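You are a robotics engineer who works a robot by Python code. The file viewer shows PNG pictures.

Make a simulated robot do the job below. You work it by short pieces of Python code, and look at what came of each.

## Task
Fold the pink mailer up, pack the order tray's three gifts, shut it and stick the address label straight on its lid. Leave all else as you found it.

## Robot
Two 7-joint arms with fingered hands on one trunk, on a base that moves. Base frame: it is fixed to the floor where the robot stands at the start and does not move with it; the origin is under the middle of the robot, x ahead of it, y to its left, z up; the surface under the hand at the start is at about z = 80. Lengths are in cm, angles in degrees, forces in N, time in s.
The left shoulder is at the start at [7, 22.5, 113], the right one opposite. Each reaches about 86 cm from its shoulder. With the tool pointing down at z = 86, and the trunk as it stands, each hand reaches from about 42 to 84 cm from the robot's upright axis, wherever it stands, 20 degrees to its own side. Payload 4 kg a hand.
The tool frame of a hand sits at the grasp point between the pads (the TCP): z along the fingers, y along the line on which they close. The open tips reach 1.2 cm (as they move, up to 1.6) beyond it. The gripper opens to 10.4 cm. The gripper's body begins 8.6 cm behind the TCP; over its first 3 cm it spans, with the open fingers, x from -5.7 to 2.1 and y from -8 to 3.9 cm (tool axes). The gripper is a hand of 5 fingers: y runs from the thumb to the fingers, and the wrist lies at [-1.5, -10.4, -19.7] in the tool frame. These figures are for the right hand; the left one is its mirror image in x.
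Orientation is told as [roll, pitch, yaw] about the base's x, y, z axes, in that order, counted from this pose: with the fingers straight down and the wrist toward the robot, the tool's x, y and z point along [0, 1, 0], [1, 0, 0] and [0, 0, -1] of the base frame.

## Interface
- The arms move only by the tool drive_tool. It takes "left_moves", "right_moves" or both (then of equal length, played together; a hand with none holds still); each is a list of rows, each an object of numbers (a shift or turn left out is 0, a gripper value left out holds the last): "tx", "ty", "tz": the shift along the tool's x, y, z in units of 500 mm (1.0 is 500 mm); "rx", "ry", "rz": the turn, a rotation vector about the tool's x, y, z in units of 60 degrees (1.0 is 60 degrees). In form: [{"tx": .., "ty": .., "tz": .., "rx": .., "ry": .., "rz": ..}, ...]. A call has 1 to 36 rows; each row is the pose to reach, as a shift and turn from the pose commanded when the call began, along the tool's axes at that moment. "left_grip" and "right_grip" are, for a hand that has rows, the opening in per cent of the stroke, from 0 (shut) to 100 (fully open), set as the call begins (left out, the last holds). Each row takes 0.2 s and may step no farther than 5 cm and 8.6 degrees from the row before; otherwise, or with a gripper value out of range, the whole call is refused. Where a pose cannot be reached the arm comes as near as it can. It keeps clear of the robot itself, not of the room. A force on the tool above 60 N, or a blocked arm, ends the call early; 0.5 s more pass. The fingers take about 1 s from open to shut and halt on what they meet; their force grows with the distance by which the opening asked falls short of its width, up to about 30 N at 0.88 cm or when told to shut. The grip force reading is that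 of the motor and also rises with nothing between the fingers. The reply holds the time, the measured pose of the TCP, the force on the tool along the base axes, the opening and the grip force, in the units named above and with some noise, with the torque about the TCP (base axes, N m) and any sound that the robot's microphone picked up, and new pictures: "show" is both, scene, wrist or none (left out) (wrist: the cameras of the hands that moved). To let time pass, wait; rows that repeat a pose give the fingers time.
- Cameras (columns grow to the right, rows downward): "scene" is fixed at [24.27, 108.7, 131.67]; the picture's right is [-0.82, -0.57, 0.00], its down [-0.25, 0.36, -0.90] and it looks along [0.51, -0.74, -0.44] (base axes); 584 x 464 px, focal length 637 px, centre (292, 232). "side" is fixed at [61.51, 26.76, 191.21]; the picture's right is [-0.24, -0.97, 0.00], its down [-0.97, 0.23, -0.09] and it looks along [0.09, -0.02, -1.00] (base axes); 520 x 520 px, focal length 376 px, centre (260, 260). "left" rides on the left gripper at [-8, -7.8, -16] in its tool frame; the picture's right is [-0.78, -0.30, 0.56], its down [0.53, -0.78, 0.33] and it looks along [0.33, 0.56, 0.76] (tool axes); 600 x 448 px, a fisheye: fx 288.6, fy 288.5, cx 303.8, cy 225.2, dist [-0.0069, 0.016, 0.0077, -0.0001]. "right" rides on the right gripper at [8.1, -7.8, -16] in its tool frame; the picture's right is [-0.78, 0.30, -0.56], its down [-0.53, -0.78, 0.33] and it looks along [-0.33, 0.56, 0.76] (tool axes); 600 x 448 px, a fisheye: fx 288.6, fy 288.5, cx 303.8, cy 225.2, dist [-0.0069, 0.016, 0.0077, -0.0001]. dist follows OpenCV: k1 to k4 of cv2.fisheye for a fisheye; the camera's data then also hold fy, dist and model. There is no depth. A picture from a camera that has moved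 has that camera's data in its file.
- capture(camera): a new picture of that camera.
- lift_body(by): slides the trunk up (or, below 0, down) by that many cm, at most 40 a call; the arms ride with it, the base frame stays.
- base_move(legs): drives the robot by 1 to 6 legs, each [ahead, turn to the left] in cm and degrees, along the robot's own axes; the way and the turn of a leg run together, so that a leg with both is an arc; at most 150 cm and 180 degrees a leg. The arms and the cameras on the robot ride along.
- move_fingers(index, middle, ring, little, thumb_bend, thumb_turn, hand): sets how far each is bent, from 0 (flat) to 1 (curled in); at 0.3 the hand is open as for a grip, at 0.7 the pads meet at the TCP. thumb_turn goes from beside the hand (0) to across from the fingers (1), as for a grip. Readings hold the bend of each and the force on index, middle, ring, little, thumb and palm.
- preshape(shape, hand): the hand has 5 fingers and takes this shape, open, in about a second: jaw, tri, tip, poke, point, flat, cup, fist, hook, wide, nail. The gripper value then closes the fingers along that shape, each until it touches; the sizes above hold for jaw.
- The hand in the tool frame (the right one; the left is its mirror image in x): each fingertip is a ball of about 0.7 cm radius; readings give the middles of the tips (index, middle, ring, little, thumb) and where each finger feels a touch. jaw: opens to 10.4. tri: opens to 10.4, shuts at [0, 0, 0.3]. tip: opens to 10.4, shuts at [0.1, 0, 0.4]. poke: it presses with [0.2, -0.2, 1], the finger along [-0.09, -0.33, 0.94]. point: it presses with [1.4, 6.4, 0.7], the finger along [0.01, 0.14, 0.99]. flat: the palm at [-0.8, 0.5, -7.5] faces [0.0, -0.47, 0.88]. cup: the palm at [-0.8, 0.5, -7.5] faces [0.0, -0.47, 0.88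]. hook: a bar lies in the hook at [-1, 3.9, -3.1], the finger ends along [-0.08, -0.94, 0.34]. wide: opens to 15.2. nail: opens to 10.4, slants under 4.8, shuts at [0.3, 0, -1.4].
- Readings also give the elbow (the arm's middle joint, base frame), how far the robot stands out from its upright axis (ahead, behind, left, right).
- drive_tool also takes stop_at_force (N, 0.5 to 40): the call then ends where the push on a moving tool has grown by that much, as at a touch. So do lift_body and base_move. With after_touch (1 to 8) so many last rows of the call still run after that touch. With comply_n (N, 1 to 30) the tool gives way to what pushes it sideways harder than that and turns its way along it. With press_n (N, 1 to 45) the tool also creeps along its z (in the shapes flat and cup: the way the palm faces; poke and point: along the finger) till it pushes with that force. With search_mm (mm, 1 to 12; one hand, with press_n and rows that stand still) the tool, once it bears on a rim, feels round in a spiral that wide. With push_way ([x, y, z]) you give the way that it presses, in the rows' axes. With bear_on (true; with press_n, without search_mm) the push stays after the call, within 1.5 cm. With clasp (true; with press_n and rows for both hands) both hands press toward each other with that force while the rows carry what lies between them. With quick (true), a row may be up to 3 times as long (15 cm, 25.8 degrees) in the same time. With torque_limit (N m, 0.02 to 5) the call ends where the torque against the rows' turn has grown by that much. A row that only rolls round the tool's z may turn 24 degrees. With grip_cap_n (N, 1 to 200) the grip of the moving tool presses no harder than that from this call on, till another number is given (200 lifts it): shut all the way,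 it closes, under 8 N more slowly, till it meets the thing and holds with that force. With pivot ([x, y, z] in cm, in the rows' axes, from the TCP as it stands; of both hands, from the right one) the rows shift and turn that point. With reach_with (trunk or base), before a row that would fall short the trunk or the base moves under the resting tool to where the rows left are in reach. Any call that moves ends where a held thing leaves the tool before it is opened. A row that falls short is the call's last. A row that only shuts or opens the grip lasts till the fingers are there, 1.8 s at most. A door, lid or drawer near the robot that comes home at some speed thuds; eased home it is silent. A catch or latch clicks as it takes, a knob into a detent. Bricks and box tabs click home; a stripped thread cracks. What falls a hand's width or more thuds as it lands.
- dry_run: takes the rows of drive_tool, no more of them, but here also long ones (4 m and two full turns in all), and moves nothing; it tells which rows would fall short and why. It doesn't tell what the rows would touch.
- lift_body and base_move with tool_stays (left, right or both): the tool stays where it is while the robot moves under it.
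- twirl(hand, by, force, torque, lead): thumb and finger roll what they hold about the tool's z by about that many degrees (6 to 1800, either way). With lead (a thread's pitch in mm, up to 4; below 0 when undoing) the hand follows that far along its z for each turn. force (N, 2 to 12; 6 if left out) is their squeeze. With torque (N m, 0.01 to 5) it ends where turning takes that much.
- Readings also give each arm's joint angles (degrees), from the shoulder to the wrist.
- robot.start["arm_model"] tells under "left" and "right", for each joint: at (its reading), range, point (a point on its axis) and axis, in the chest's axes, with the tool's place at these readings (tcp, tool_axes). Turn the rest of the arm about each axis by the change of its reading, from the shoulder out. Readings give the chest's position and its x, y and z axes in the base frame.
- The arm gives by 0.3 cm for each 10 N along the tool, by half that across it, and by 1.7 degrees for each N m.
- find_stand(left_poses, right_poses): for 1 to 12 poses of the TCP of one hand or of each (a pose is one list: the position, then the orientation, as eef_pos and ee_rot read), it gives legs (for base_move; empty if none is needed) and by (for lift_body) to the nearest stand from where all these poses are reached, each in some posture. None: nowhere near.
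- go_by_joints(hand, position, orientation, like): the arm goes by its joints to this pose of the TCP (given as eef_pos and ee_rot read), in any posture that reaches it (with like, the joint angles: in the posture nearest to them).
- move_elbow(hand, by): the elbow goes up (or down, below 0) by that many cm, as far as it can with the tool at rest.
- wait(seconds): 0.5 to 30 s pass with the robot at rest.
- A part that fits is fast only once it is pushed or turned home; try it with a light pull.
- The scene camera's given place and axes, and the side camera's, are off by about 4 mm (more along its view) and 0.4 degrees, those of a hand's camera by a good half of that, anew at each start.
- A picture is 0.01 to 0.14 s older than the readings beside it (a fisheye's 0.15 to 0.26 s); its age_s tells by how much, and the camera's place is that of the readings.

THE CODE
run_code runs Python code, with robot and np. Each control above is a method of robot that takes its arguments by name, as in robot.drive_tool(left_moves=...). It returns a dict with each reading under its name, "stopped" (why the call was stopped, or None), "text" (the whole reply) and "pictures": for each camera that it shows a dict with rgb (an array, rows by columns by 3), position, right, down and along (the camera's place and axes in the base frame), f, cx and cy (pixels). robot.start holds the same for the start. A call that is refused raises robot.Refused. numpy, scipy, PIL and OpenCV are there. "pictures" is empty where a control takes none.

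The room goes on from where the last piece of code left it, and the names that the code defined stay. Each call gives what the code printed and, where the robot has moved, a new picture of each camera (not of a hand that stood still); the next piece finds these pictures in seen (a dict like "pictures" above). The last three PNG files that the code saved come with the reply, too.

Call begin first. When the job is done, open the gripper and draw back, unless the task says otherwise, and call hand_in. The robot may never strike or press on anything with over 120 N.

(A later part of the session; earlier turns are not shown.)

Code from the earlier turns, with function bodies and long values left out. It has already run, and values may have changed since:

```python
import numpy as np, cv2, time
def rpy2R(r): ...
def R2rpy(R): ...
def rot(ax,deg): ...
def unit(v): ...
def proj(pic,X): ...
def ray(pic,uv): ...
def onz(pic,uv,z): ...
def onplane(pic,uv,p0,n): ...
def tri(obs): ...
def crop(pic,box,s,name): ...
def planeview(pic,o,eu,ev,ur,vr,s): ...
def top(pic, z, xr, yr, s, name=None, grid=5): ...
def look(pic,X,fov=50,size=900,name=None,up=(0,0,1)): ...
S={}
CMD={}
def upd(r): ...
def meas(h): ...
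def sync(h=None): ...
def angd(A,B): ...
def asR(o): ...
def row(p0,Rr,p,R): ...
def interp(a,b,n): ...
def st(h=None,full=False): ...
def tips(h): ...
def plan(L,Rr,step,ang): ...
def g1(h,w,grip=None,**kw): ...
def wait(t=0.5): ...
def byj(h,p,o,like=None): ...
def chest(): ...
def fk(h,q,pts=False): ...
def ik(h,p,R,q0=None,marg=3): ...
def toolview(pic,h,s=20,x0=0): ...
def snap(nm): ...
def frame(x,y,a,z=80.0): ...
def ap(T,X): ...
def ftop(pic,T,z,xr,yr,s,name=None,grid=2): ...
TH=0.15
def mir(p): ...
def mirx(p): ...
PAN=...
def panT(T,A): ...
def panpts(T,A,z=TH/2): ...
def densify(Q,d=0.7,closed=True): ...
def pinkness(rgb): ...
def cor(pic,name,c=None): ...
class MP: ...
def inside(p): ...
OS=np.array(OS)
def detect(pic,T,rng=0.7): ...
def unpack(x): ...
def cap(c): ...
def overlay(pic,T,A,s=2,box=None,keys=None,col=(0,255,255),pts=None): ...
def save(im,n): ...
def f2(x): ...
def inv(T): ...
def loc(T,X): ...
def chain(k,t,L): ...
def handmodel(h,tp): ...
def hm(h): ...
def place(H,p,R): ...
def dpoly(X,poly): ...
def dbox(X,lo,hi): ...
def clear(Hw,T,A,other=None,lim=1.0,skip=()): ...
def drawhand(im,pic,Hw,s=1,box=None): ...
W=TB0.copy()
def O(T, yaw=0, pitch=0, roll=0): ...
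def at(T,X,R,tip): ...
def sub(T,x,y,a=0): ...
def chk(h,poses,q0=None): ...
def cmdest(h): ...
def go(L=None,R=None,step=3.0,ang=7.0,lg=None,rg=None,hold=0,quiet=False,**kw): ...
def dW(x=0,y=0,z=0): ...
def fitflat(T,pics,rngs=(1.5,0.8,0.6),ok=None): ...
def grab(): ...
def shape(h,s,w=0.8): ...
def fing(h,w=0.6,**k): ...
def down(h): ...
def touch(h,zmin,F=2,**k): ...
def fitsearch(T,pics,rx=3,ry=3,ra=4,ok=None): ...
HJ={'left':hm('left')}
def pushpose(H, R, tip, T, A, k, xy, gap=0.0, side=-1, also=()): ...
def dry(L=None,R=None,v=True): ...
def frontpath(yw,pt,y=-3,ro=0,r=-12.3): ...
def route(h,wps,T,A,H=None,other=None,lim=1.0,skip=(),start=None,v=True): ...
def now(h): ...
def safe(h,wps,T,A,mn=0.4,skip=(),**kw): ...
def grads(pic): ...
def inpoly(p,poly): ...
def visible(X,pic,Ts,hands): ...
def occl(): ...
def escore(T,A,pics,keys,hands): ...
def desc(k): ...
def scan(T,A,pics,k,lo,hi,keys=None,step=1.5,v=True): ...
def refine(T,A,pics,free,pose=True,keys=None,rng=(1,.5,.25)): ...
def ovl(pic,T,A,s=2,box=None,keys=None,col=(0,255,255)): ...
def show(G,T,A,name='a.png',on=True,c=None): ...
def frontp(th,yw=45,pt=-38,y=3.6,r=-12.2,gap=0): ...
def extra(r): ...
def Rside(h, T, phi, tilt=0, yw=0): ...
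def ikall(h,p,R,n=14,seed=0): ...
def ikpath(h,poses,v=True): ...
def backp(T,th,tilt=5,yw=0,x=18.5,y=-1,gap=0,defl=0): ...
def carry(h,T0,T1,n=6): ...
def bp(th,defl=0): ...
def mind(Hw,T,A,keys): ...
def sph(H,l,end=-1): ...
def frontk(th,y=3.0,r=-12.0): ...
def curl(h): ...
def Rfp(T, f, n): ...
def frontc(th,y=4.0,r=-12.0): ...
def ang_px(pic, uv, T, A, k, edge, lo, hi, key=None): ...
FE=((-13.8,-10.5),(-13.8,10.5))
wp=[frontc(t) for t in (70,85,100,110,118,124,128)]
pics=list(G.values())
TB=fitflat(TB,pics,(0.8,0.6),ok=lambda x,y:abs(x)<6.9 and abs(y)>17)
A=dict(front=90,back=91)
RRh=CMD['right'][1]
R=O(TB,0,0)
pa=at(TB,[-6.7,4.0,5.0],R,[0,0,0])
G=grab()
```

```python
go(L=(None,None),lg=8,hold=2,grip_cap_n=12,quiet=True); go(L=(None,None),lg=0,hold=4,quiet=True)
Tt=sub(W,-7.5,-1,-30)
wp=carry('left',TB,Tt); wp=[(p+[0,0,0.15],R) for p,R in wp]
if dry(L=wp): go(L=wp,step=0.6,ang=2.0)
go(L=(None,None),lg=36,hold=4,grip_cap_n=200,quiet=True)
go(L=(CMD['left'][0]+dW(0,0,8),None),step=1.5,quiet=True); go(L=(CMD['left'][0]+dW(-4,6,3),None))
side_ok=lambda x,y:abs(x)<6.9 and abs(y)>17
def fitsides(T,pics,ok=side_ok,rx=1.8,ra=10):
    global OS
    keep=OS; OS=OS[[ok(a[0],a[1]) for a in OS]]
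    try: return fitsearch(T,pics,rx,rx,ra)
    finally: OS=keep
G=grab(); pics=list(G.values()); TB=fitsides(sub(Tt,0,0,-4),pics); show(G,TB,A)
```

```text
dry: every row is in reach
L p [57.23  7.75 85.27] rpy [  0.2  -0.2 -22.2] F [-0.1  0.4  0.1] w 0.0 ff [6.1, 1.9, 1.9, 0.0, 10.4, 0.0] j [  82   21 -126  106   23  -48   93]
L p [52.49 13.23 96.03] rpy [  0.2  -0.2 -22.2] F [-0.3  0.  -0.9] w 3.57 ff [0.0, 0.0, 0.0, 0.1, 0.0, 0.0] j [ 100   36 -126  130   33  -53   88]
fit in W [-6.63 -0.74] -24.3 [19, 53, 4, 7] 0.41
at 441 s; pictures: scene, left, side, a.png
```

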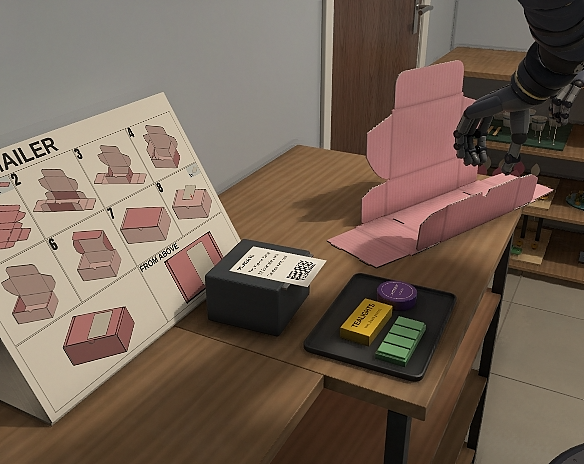

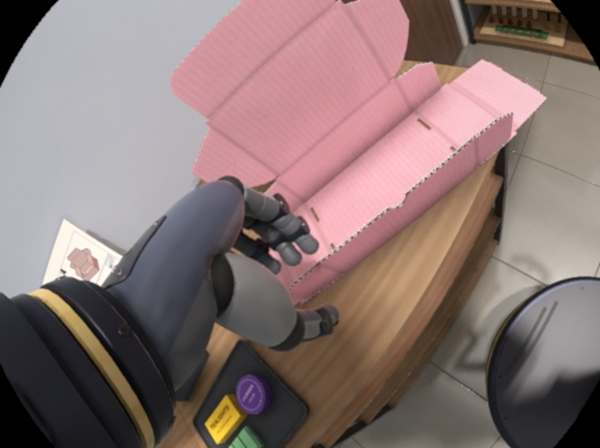

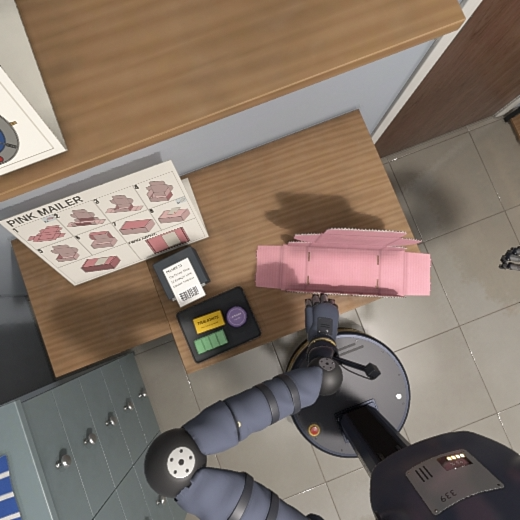

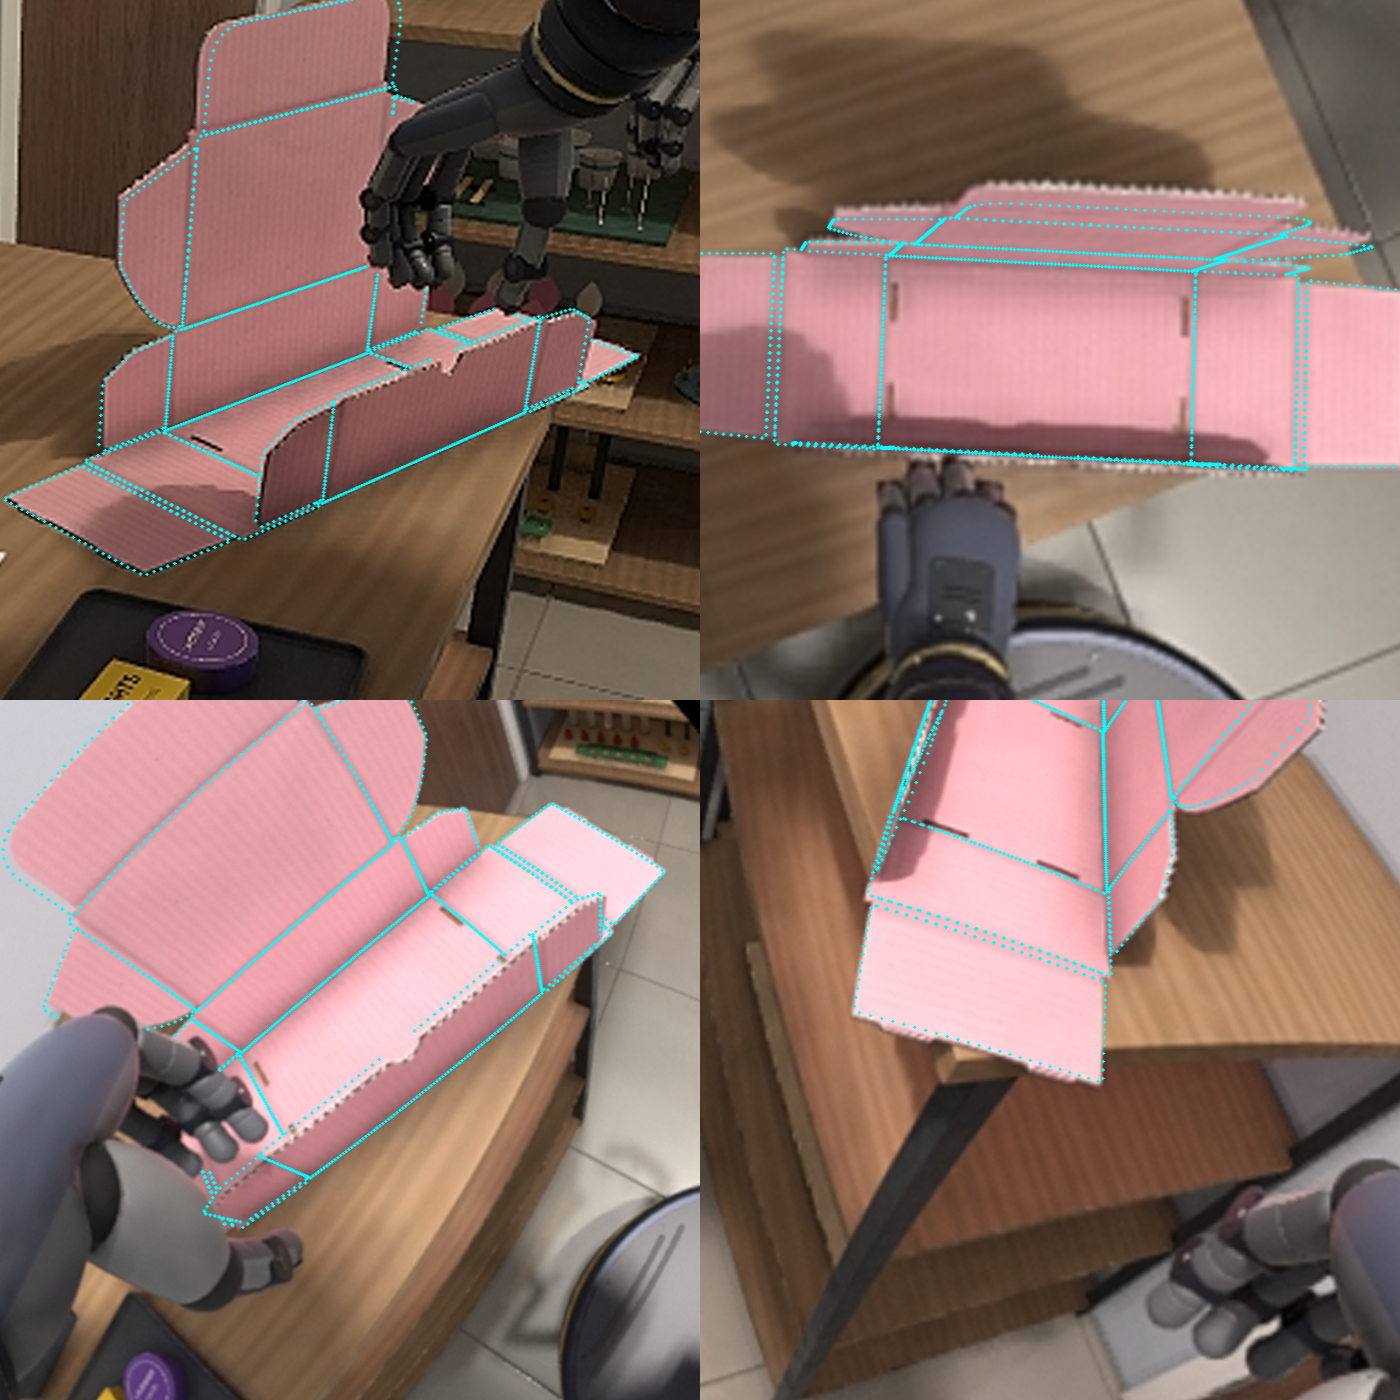

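```python
A=dict(front=87,back=89)
r=upd(robot.lift_body(by=-10,tool_stays='both')); extra(r); sync()
go(L=(None,None),lg=100,hold=4,quiet=True); HJ['left']=hm('left')
def pointer(h):
    shape(h,'point',0.8); fing(h,index=0.08); return hm(h),np.array(S[h+'_fingertips'])
HP={}; HP['right'],tp=pointer('right'); PT={'right':tp[0]}; print(tp)
RLh=O(TB,-90,-0.5,4); ph=at(TB,[-0.3,2.5,1.3],RLh,[0,0,0])
print(clear(place(HJ['left'],*ph),TB,A,lim=1.5,skip=('base','table')))
safe('left',[(ap(TB,[-3,5,13]),RLh),(ph[0]+TB[:3,:3]@[-0.8,0,6],RLh),(ph[0]+dW(0,0,1),RLh)],TB,A,mn=0.6,step=2)
touch('left',0.15); go(L=(None,None),hold=6,press_n=15,bear_on=True)
def distal(H):
    a=unit(sph(H,'ix3')-sph(H,'ix3',0)); b=unit(np.array([0,a[2],-a[1]])); return a,b
def earpath(h,k,par,ths,T,A,r=5.0,z=3.4):
    yw,pt,ro,kk=par; H=HP[h]; sx=1 if k[1]=='b' else -1; sy=1 if k[2]=='l' else -1; out=[]
    for th in ths:
        R=T[:3,:3]@rot([0,0,1],kk*np.clip(th,0,135)*sx*sy)@rpy2R([ro,pt,yw]); Tk=panT(T,{**A,k:th})[k]
        out.append((ap(Tk,[sx*(6.7+z),sy*(10.55+r),-0.7])-R@PT[h],R))
    return out
def earsearch(h,k,T,A,other,N=500,ths=(0,30,60,90,115,138),seed=0):
    rs=np.random.RandomState(seed); H=HP[h]; a,b=distal(H); nail=unit(a*0.85+b*0.5); sg=1 if h=='right' else -1; m=H[1]!='ix3'; res=[]
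    TT=[panT(T,{**A,k:th}) for th in ths]
    def ev(par):
        c=9; na=180
        for (p,R),Ts in zip(earpath(h,k,par,ths,T,A),TT):
            Sp=place(H,p,R)[0]; d=R.T@Ts[k][:3,2]; na=min(na,np.degrees(np.arccos(d@nail)))
            for j in PAN:
                if j[-1]==('l' if k[2]=='r' else 'r') and j!='orr' or (j=='orr' and k[2]=='l'): continue
                dd=dpoly(loc(Ts[j],Sp[:,:3]),PAN[j][3])-Sp[:,3]
                c=min(c,dd.min() if j!=k else min(dd[m].min()+0.5,dd[~m].min()*4+1.6))
            c=min(c,(Sp[:,2]-Sp[:,3]).min()-80,(np.linalg.norm(Sp[::3,None,:3]-other[0][None,::3,:3],axis=-1)-Sp[::3,None,3]-other[0][None,::3,3]).min()-1)
            if c<-0.5: break
        return min(c,1.3)+min(na-55,0)/20,c,na
    for i in range(N):
        par=(sg*rs.uniform(20,115),rs.uniform(-25,35),rs.uniform(-60,60),rs.choice([0,0.15,0.3])); res.append(ev(par)+(par,))
    res.sort(key=lambda r:-r[0]); return res
t0=time.time(); ER={}
for k in ('efr','ebr'):
    ER[k]=earsearch('right',k,TB,A,now('left')); print(k,time.time()-t0)
    for r_ in ER[k][:7]: print('  ',np.round(r_[:3],2),np.round(r_[3],2))
```

```text
[[ 1.01  8.75 -1.42]
 [-1.03 -0.76 -5.7 ]
 [-2.57 -1.   -6.25]
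 [-3.72 -1.06 -6.68]
 [ 1.7   3.08 -2.73]]
[]
  route l {}
L p [63.09  4.37 82.23] rpy [   3.8   -0.9 -106.7] F [ 0.6 -0.6  0.4] w 9.52 ff [0.0, 0.0, 0.0, 0.0, 0.0, 0.0] j [  81   17 -102   72  123  -54  -76]
   >> stopped in row 7 (left hand): the force on the tool changed by as much as was asked
L p [62.97  4.44 81.15] rpy [   4.    -0.9 -106.7] F [ 0.5 -0.2  0.5] w 9.52 ff [0.0, 0.5, 0.1, 0.1, 0.2, 0.1] j [  80   17 -102   71  123  -54  -77]
L p [63.02  4.49 81.23] rpy [   4.2   -1.7 -106.7] F [-0.5  5.7 15.1] w 9.4 ff [0.1, 10.1, 0.0, 0.0, 5.6, 0.1] j [  79   17 -101   70  123  -54  -78]
efr 16.97175121307373
   [ 0.48  1.27 39.16] [108.96  31.45 -53.7    0.3 ]
   [ 0.34  0.58 50.34] [ 73.01  33.95 -11.95   0.15]
   [ 0.34  1.26 36.56] [ 93.93  25.65 -43.31   0.3 ]
   [ 0.33  0.62 49.18] [ 62.48  33.13 -16.42   0.3 ]
   [ 0.27  0.5  50.39] [20.49 33.21 19.66  0.15]
   [ 0.23  1.21 35.43] [113.84  28.24 -59.36   0.15]
   [ 0.22  0.35 52.53] [29.13 33.59 -3.76  0.15]
ebr 31.326207876205444
   [ 0.48  1.21 40.38] [80.22 30.61 42.47  0.3 ]
   [ 0.32  0.32 57.79] [30.01 32.87 25.52  0.3 ]
   [ 0.32  0.49 51.63] [32.68 33.83 44.61  0.3 ]
   [ 0.29  1.25 35.78] [85.42 27.83 50.19  0.3 ]
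   [ 0.27  0.27 60.24] [29.43 33.19 18.38  0.3 ]
   [ 0.27  1.42 34.36] [80.23 27.04 52.83  0.3 ]
   [ 0.24  0.31 53.65] [42.6  31.05 13.68  0.3 ]
at 462 s; pictures: scene, right, left, side
```

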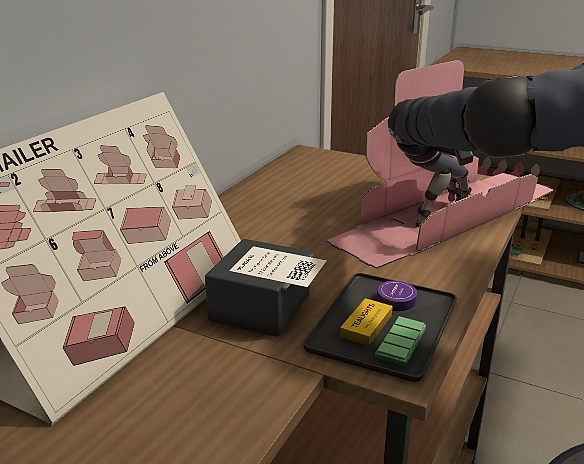

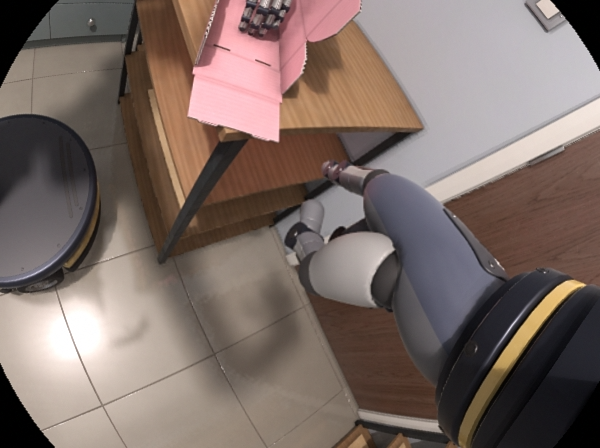

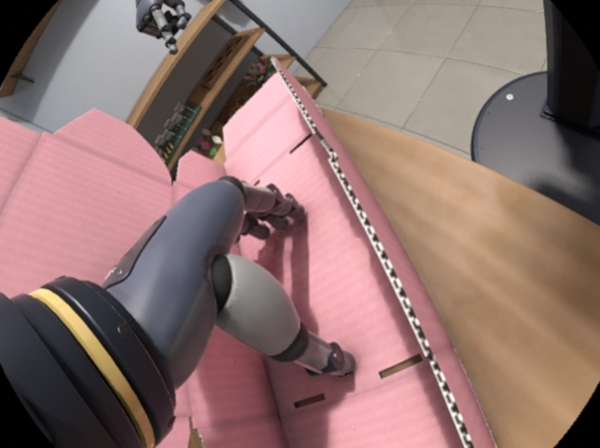

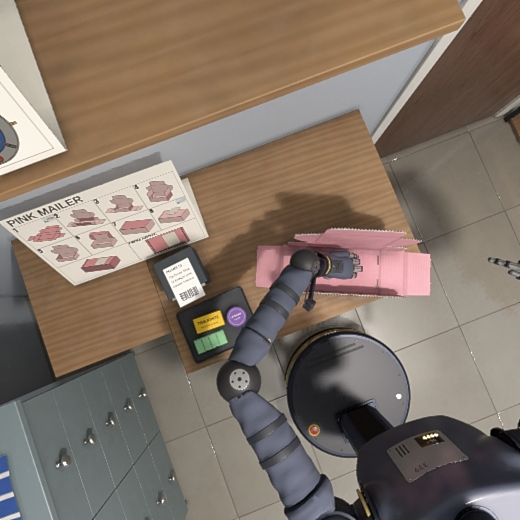

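```python
for k,pars in (('efr',[(73,30,-25,0.15),(90,25,-35,0.2),(60,25,-15,0.2)]),('ebr',[(80,30,42,0.3),(55,28,35,0.3),(35,28,35,0.3),(60,15,35,0.2)])):
    for par in pars:
        ths=(-12,0,30,60,90,115,138); wp=earpath('right',k,par,ths,TB,A,r=4.7)
        cs=[]
        for t,p in zip(ths,wp): cs+=[c+(t,) for c in clear(place(HP['right'],*p),TB,{**A,k:max(t,0)},now('left'),lim=1.0) if not(c[1]==k and c[2]=='ix3')]
        print(k,par,sorted(cs)[:4]); dry(R=[(ap(TB,[0,-32,10]),wp[0][1])]+wp)
```

```text
efr (73, 30, -25, 0.15) [(-0.04, 'efr', 'ix2', 138)]
  dry: right hand would fall short: row 2 (row 2: joint 4 at its end (1 is at the shoulder); short by 1.2 cm and 0.0 degrees; another posture of the arm reaches the last pose; with reach_with the robot looks for a place from which the rows are in reach)
efr (90, 25, -35, 0.2) []
  dry: right hand would fall short: row 2, 3 (row 2: joint 2, 4 at its end (1 is at the shoulder); short by 9.7 cm and 0.0 degrees; another posture of the arm reaches the last pose; with reach_with the robot looks for a place from which the rows are in reach)
efr (60, 25, -15, 0.2) []
  dry: right hand would fall short: row 2 (row 2: joint 4 at its end (1 is at the shoulder); short by 1.6 cm and 0.0 degrees; another posture of the arm reaches the last pose; with reach_with the robot looks for a place from which the rows are in reach)
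ebr (80, 30, 42, 0.3) []
  dry: right hand would fall short: row 6, 7, 8 (row 6: joint 3, 7 at its end (1 is at the shoulder); short by 1.7 cm and 4.0 degrees; another posture of the arm reaches the last pose; with reach_with the robot looks for a place from which the rows are in reach)
ebr (55, 28, 35, 0.3) []
  dry: every row is in reach
ebr (35, 28, 35, 0.3) [(-0.16, 'ebr', 'ix2', 0), (0.78, 'ebr', 'ix2', -12), (0.96, 'efr', 'ri2', 115)]
  dry: every row is in reach
ebr (60, 15, 35, 0.2) []
  dry: every row is in reach
at 466 s; pictures: scene, side
```

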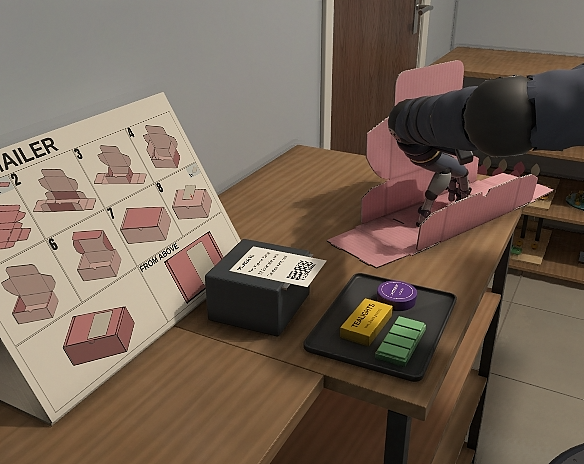

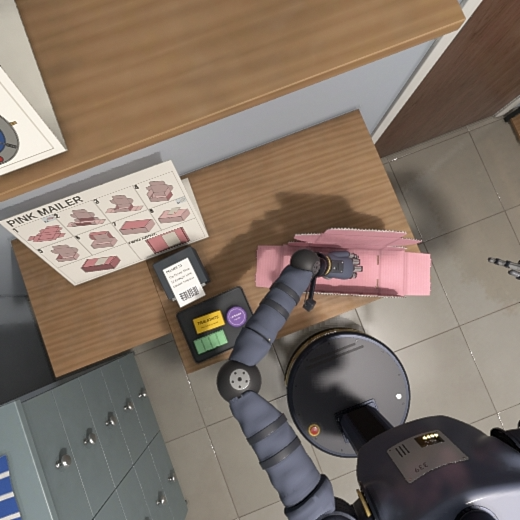

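```python
def earcheck(h,k,par,A,r=4.7,end=138):
    ths=(-14,0,30,60,90,115,end); wp=earpath(h,k,par,ths,TB,A,r=r); cs=[]; o='left' if h=='right' else 'right'
    a,b=distal(HP[h]); nail=unit(a*0.85+b*0.5)
    na=[int(np.degrees(np.arccos((p[1].T@panT(TB,{**A,k:t})[k][:3,2])@nail))) for t,p in zip(ths,wp)]
    for t,p in zip(ths,wp): cs+=[c+(t,) for c in clear(place(HP[h],*p),TB,{**A,k:max(t,0)},now(o),lim=1.0) if not(c[1]==k and c[2]=='ix3')]
    print(k,par,sorted(cs)[:4],na); return dry(**{h[0].upper():[(wp[0][0]+TB[:3,:3]@[0,-8 if h=='right' else 8,3],wp[0][1])]+wp})
for par in [(85,12,-12,0.1),(95,15,-15,0.15),(100,18,-20,0.15),(90,20,-10,0.2),(105,10,-25,0.1)]: earcheck('right','efr',par,A)
for par in [(55,28,35,0.3),(60,15,35,0.2),(55,22,35,0.2)]: earcheck('right','ebr',par,dict(A,efr=97))
```

```text
efr (85, 12, -12, 0.1) [] [97, 85, 61, 40, 28, 33, 47]
  dry: every row is in reach
efr (95, 15, -15, 0.15) [] [104, 93, 71, 50, 34, 30, 37]
  dry: every row is in reach
efr (100, 18, -20, 0.15) [] [107, 95, 74, 54, 37, 32, 37]
  dry: every row is in reach
efr (90, 20, -10, 0.2) [] [101, 90, 71, 53, 39, 35, 39]
  dry: every row is in reach
efr (105, 10, -25, 0.1) [] [111, 99, 74, 50, 30, 24, 33]
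  dry: every row is in reach
ebr (55, 28, 35, 0.3) [(0.76, 'efr', 'th3', 115), (0.85, 'efr', 'mi1', 138)] [117, 107, 90, 74, 59, 48, 41]
  dry: every row is in reach
ebr (60, 15, 35, 0.2) [(0.04, 'efr', 'th3', 138)] [118, 106, 85, 64, 44, 30, 26]
  dry: every row is in reach
ebr (55, 22, 35, 0.2) [(0.32, 'efr', 'th3', 138)] [120, 109, 89, 69, 50, 38, 33]
  dry: every row is in reach
at 470 s; pictures: scene, side
```

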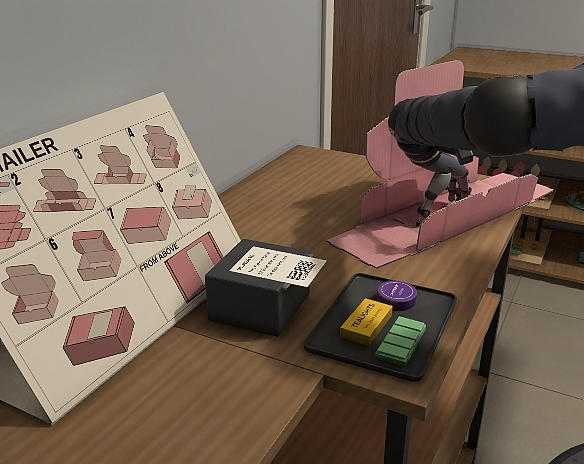

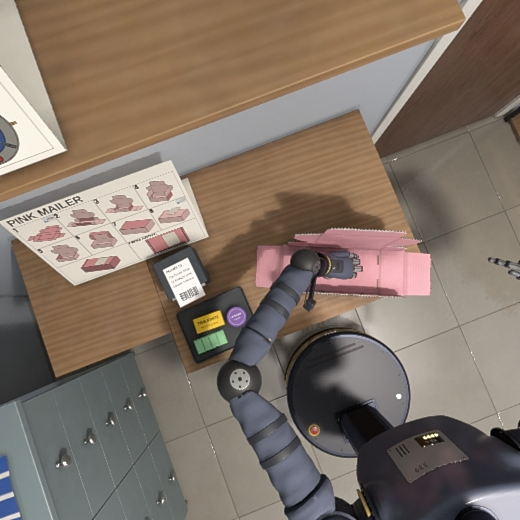

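```python
def dT(x=0,y=0,z=0): return TB[:3,:3]@np.array([x,y,z],float)
par=(55,28,35,0.3); p0=earpath('right','ebr',par,[-16],TB,A,r=4.7)[0]
safe('right',[(p0[0]+dT(-1,-16,6),p0[1]),(p0[0]+dT(0,-7,0.5),p0[1]),p0],TB,A,mn=0.6,step=2)
G=grab(); show(G,TB,A,c=ap(TB,[0,-10,4])); print(loc(TB,tips('right')[0]))
```

```text
route r {}
R p [ 60.26 -20.19  86.  ] rpy [34.9 27.9 38.5] F [-0.2  0.9  0.4] w 4.33 ff [0.0, 0.0, 0.0, 0.0, 0.0, 0.0] j [-61 140  14  89  -6  44 149]
[  8.91 -14.81   3.45]
at 477 s; pictures: scene, right, side, a.png
```

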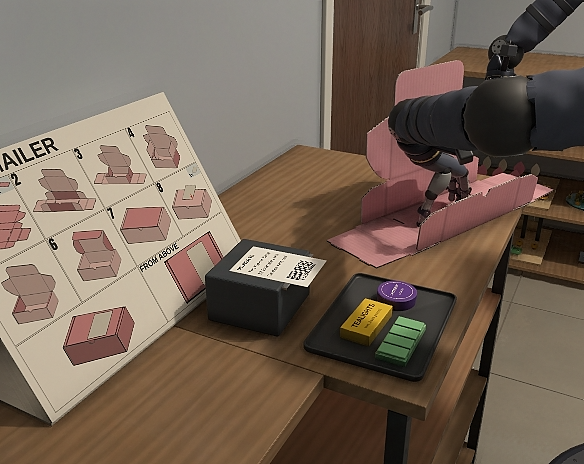

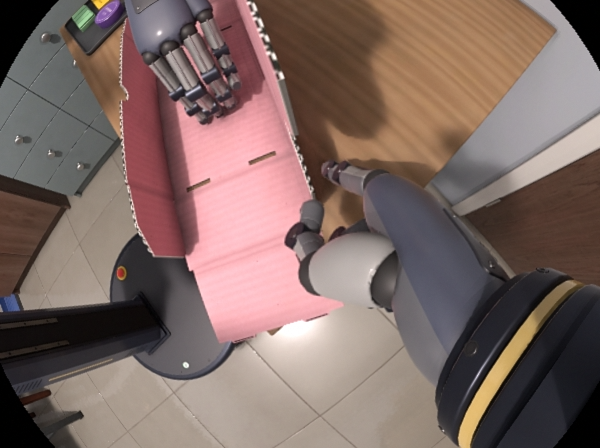

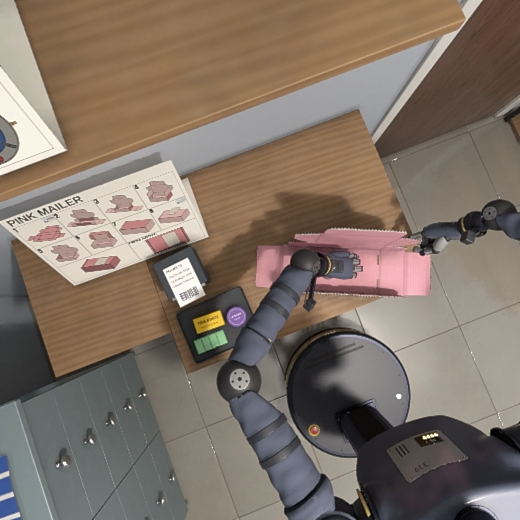

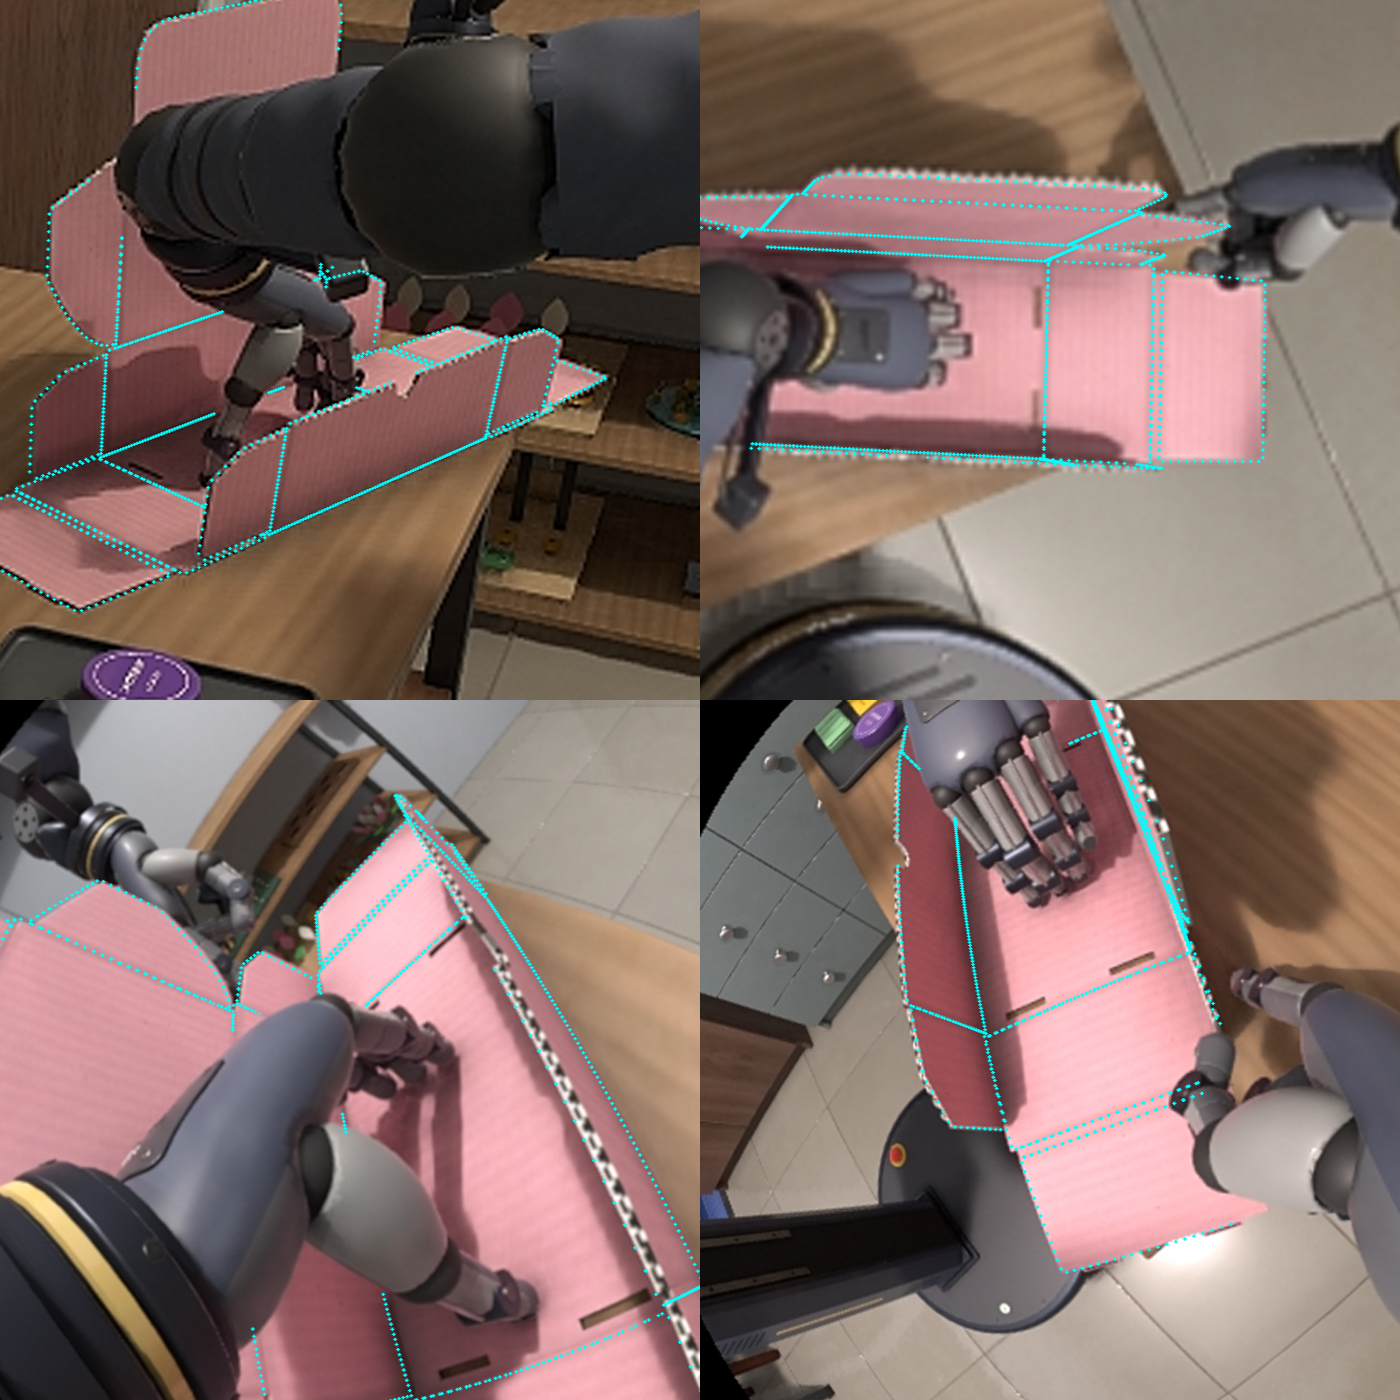

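```python
def foldear(h,k,par,end,start=0,r=4.7,back=70):
    ths=list(np.arange(start,end,10))+[end]
    for seg in ([t for t in ths if t<=50],[t for t in ths if 50<t<=100],[t for t in ths if t>100]):
        if not seg: continue
        rr=g1(h,earpath(h,k,par,seg,TB,A,r=r),step=0.45,ang=3,stop_at_force=8,quiet=True); print(seg[-1],S[h+'_force'],S[h+'_finger forces'])
        if rr['stopped']: return None
    G1=grab(); a1=scan(TB,A,list(G1.values()),k,end-25,end+10,step=1)
    g1(h,earpath(h,k,par,list(np.arange(end-10,back,-10))+[back],TB,A,r=r),step=0.6,ang=4,quiet=True); wait(0.5); print(S[h+'_finger forces'])
    G=grab(); A[k]=scan(TB,A,list(G.values()),k,70,120,step=1); return G1,G,a1
res=foldear('right','ebr',par,132)
if res: G1,G,a1=res; show(G1,TB,{**A,'ebr':a1},'b.png',c=ap(TB,[0,-10,4])); show(G,TB,A,c=ap(TB,[0,-10,4]))
```

```text
50 [1.8, -1.1, -0.4] [1.8, 0.0, 0.0, 0.0, 0.0, 0.1]
100 [-0.4, -1.8, -0.4] [1.1, 0.0, 0.0, 0.0, 0.0, 0.0]
132 [-1.0, -1.0, 0.7] [1.3, 0.1, 0.0, 0.1, 0.1, 0.1]
  scan ebr [(137.0, 29), (135.0, 29), (131.0, 25)] med 21
[0.0, 0.0, 0.1, 0.0, 0.0, 0.1]
  scan ebr [(97.0, 52), (91.0, 50), (108.0, 24)] med 25
at 495 s; pictures: scene, right, side, b.png, a.png
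```

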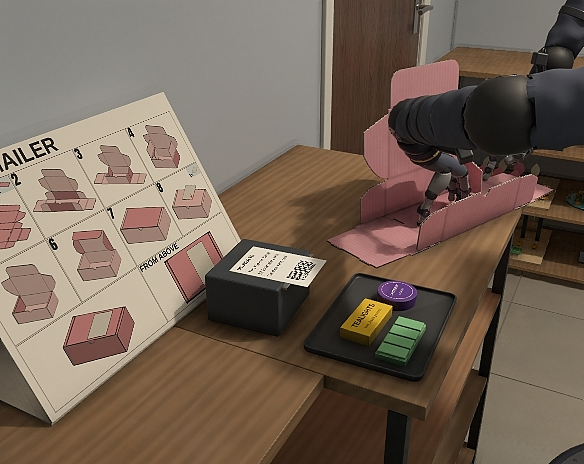

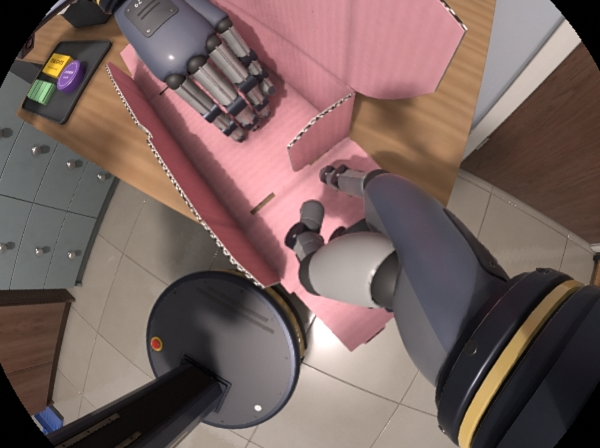

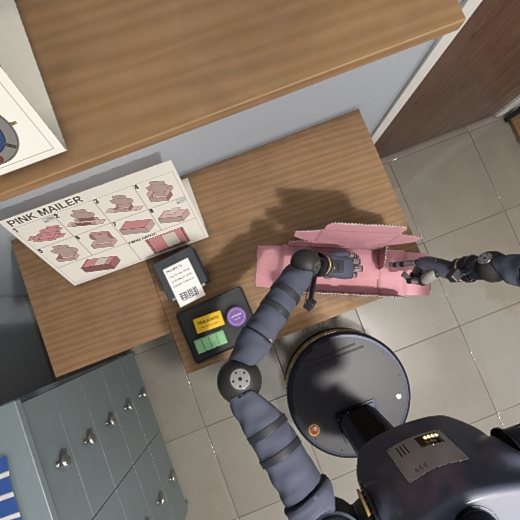

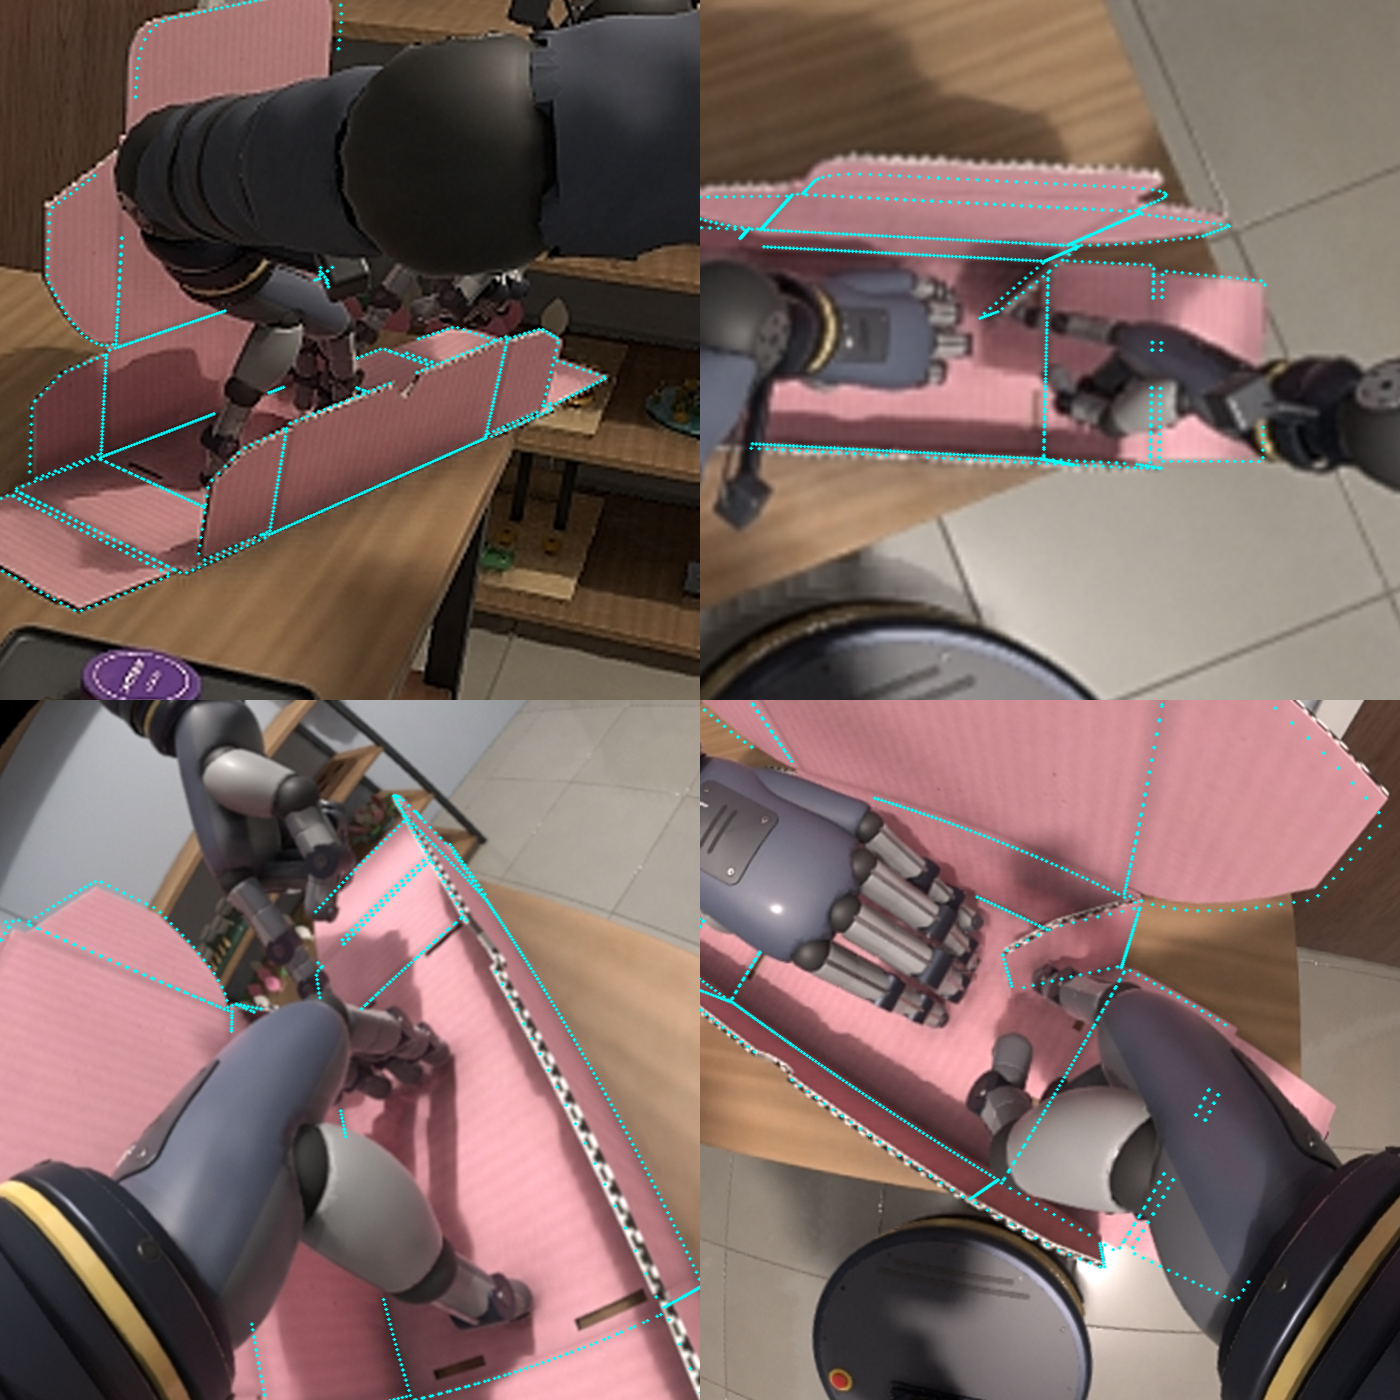

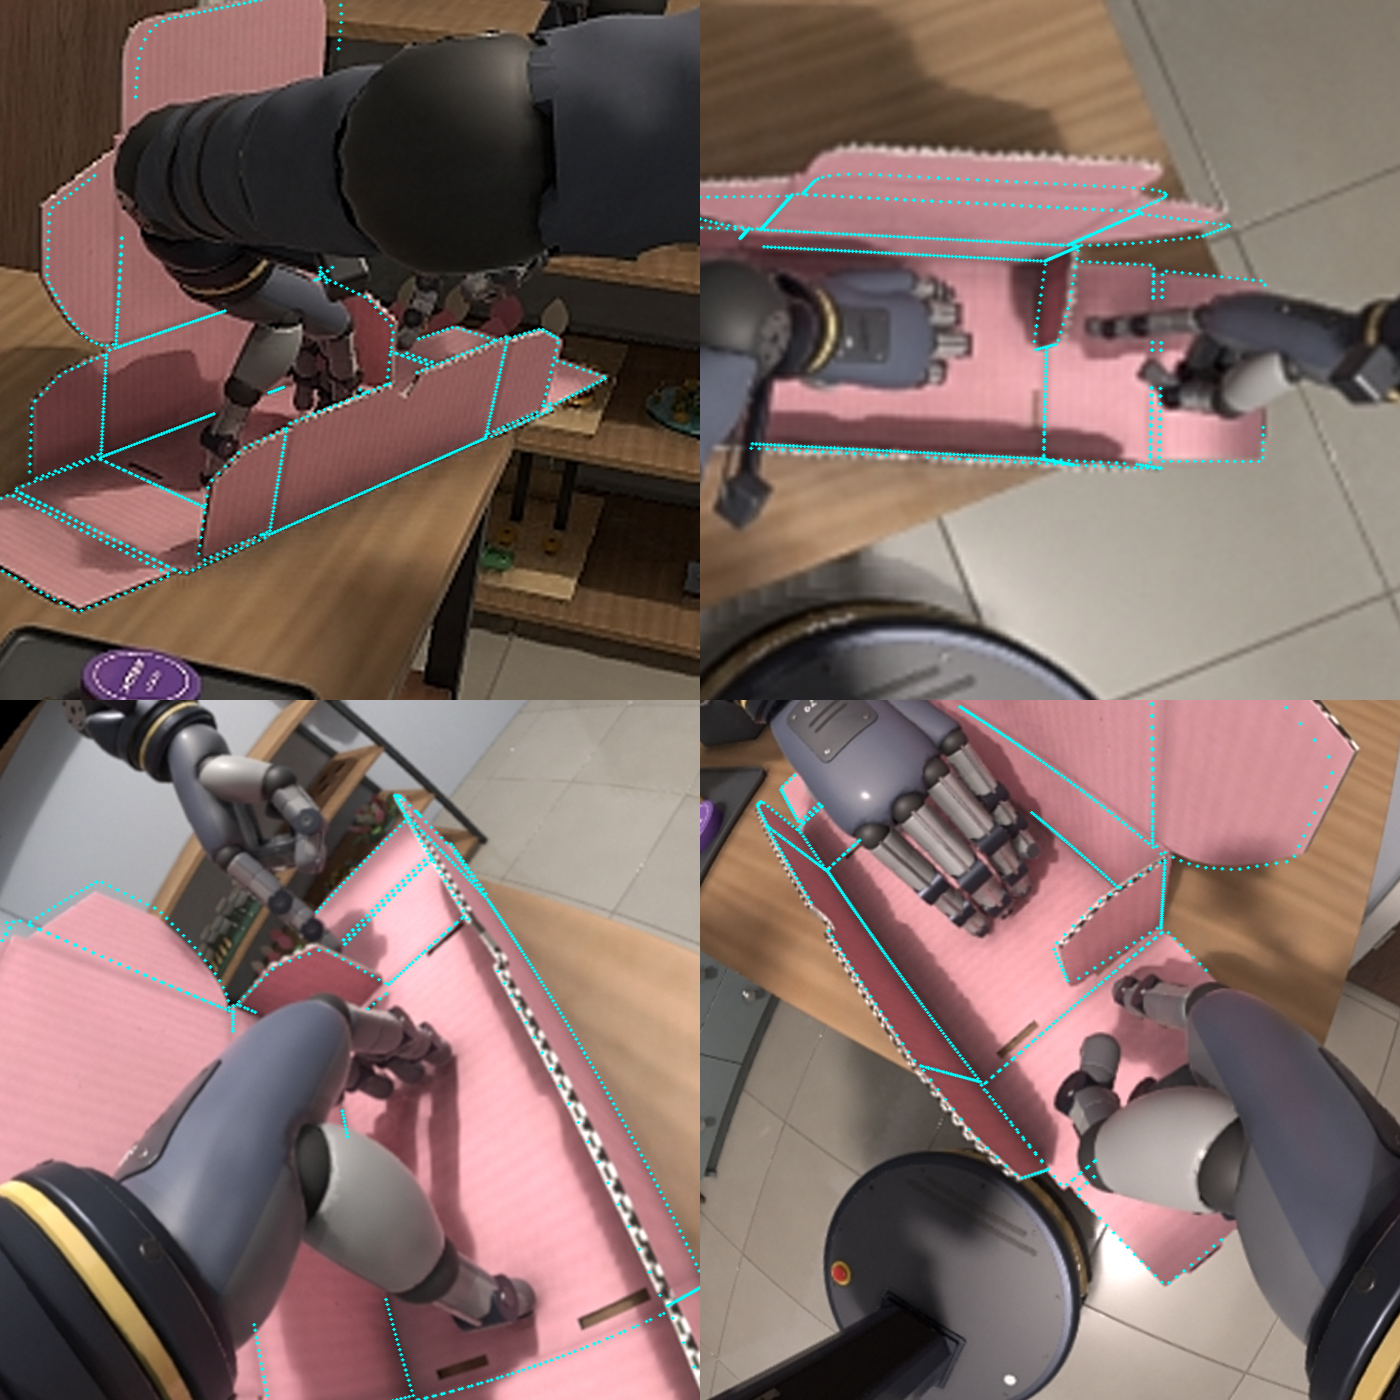

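```python
A['back']=scan(TB,A,list(G.values()),'back',78,92,step=0.5,keys=['lid','tuck','dl','dr'])
par=(90,20,-10,0.2); earcheck('right','efr',par,A)
p0=earpath('right','efr',par,[-16],TB,A,r=4.7)[0]
safe('right',[(CMD['right'][0]+dT(0,-7,1),None),(p0[0]+dT(3,-6.5,0.5),p0[1]),(p0[0]+dT(0,-5,0),p0[1]),p0],TB,A,mn=0.6,step=2)
res=foldear('right','efr',par,132)
if res: G1,G,a1=res; show(G,TB,A,c=ap(TB,[0,-10,4]))
```

```text
scan back [(86.0, 242)] med 109
efr (90, 20, -10, 0.2) [] [101, 90, 71, 53, 39, 35, 39]
  dry: right hand would fall short: row 1, 2, 3, 4 (row 1: joint 2, 7 at its end (1 is at the shoulder); short by 2.3 cm and 14.0 degrees; another posture of the arm reaches the last pose; with reach_with the robot looks for a place from which the rows are in reach)
  route r {}
  dry: right hand would fall short: row 2, 3, 4 (row 2: joint 2, 7 at its end (1 is at the shoulder); short by 0.7 cm and 11.0 degrees; another posture of the arm reaches the last pose; with reach_with the robot looks for a place from which the rows are in reach)
Traceback (most recent call last):
  File "code62", line 5, in <module>
    safe('right',[(CMD['right'][0]+dT(0,-7,1),None),(p0[0]+dT(3,-6.5,0.5),p0[1]),(p0[0]+dT(0,-5,0),p0[1]),p0],TB,A,mn=0.6,step=2)
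    ~~~~^^^^^^^^^^^^^^^^^^^^^^^^^^^^^^^^^^^^^^^^^^^^^^^^^^^^^^^^^^^^^^^^^^^^^^^^^^^^^^^^^^^^^^^^^^^^^^^^^^^^^^^^^^^^^^^^^^^^^^^^^
  File "code26", line 19, in safe
    assert dry(**{h[0].upper():[(CMD[h][0] if p is None else p,CMD[h][1] if q is None else q) for p,q in ([wps] if isinstance(wps,tuple) else wps)]},v=False) or not dry(**{h[0].upper():[(CMD[h][0] if p is None else p,CMD[h][1] if q is None else q) for p,q in ([wps] if isinstance(wps,tuple) else wps)]}) and False,'reach'
           ^^^^^^^^^^^^^^^^^^^^^^^^^^^^^^^^^^^^^^^^^^^^^^^^^^^^^^^^^^^^^^^^^^^^^^^^^^^^^^^^^^^^^^^^^^^^^^^^^^^^^^^^^^^^^^^^^^^^^^^^^^^^^^^^^^^^^^^^^^^^^^^^^^^^^^^^^^^^^^^^^^^^^^^^^^^^^^^^^^^^^^^^^^^^^^^^^^^^^^^^^^^^^^^^^^^^^^^^^^^^^^^^^^^^^^^^^^^^^^^^^^^^^^^^^^^^^^^^^^^^^^^^^^^^^^^^^^^^^^^^^^^^^^^^^^^^^^^^^^^^^^
AssertionError: reach
at 497 s; pictures: scene, side
```

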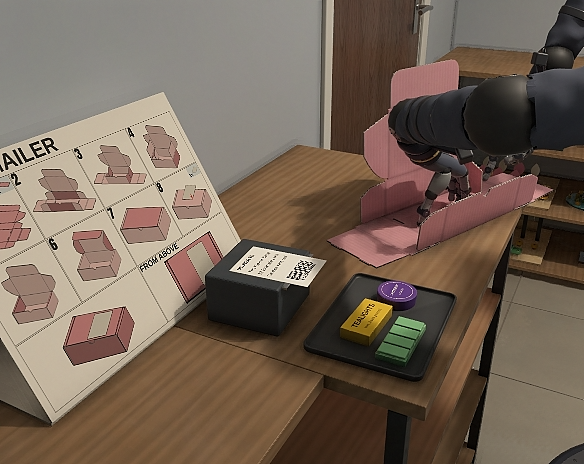

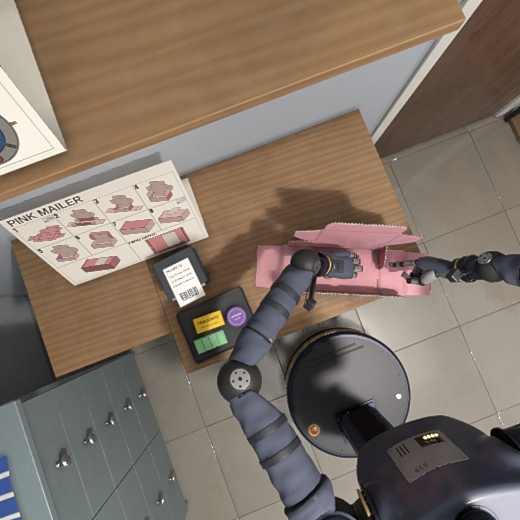

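```python
safe('right',[(CMD['right'][0]+dT(0,-8,1),None),(ap(TB,[6,-33,9]),O(TB,70,10,0))],TB,A,mn=0.6)
r=upd(robot.move_elbow(hand='right',by=-40)); extra(r); st('right',True); sync('right')
earcheck('right','efr',par,A)
```

```text
route r {}
R p [ 58.84 -31.47  89.02] rpy [ 0.  10.1 53.4] F [1.1 0.5 0.3] w 4.11 ff [0.0, 0.1, 0.0, 0.0, 0.0, 0.1] j [-33 135 -12 110  -4  20  99]
   >> right hand out of reach, approached as far as the arm can: row 1
R p [ 58.86 -31.49  88.94] rpy [ 0.1 10.2 53.4] F [-0.8 -0.4 -0.5] w 4.11 ff [0.0, 0.0, 0.0, 0.0, 0.0, 0.0] j [-53  97  39 110 -79  51 154]
  tips [[63.15, -24.26, 88.59], [59.85, -31.9, 94.68], [61.0, -32.93, 95.26], [61.94, -33.6, 95.7], [59.59, -27.66, 91.08]] bend [0.1, 1.0, 1.0, 1.0, 0.98, 0.87] T [0.0, -0.04, -0.01] elbow [30.05, -52.39, 118.13]
efr (90, 20, -10, 0.2) [] [101, 90, 71, 53, 39, 35, 39]
  dry: every row is in reach
at 505 s; pictures: scene, right, side
```

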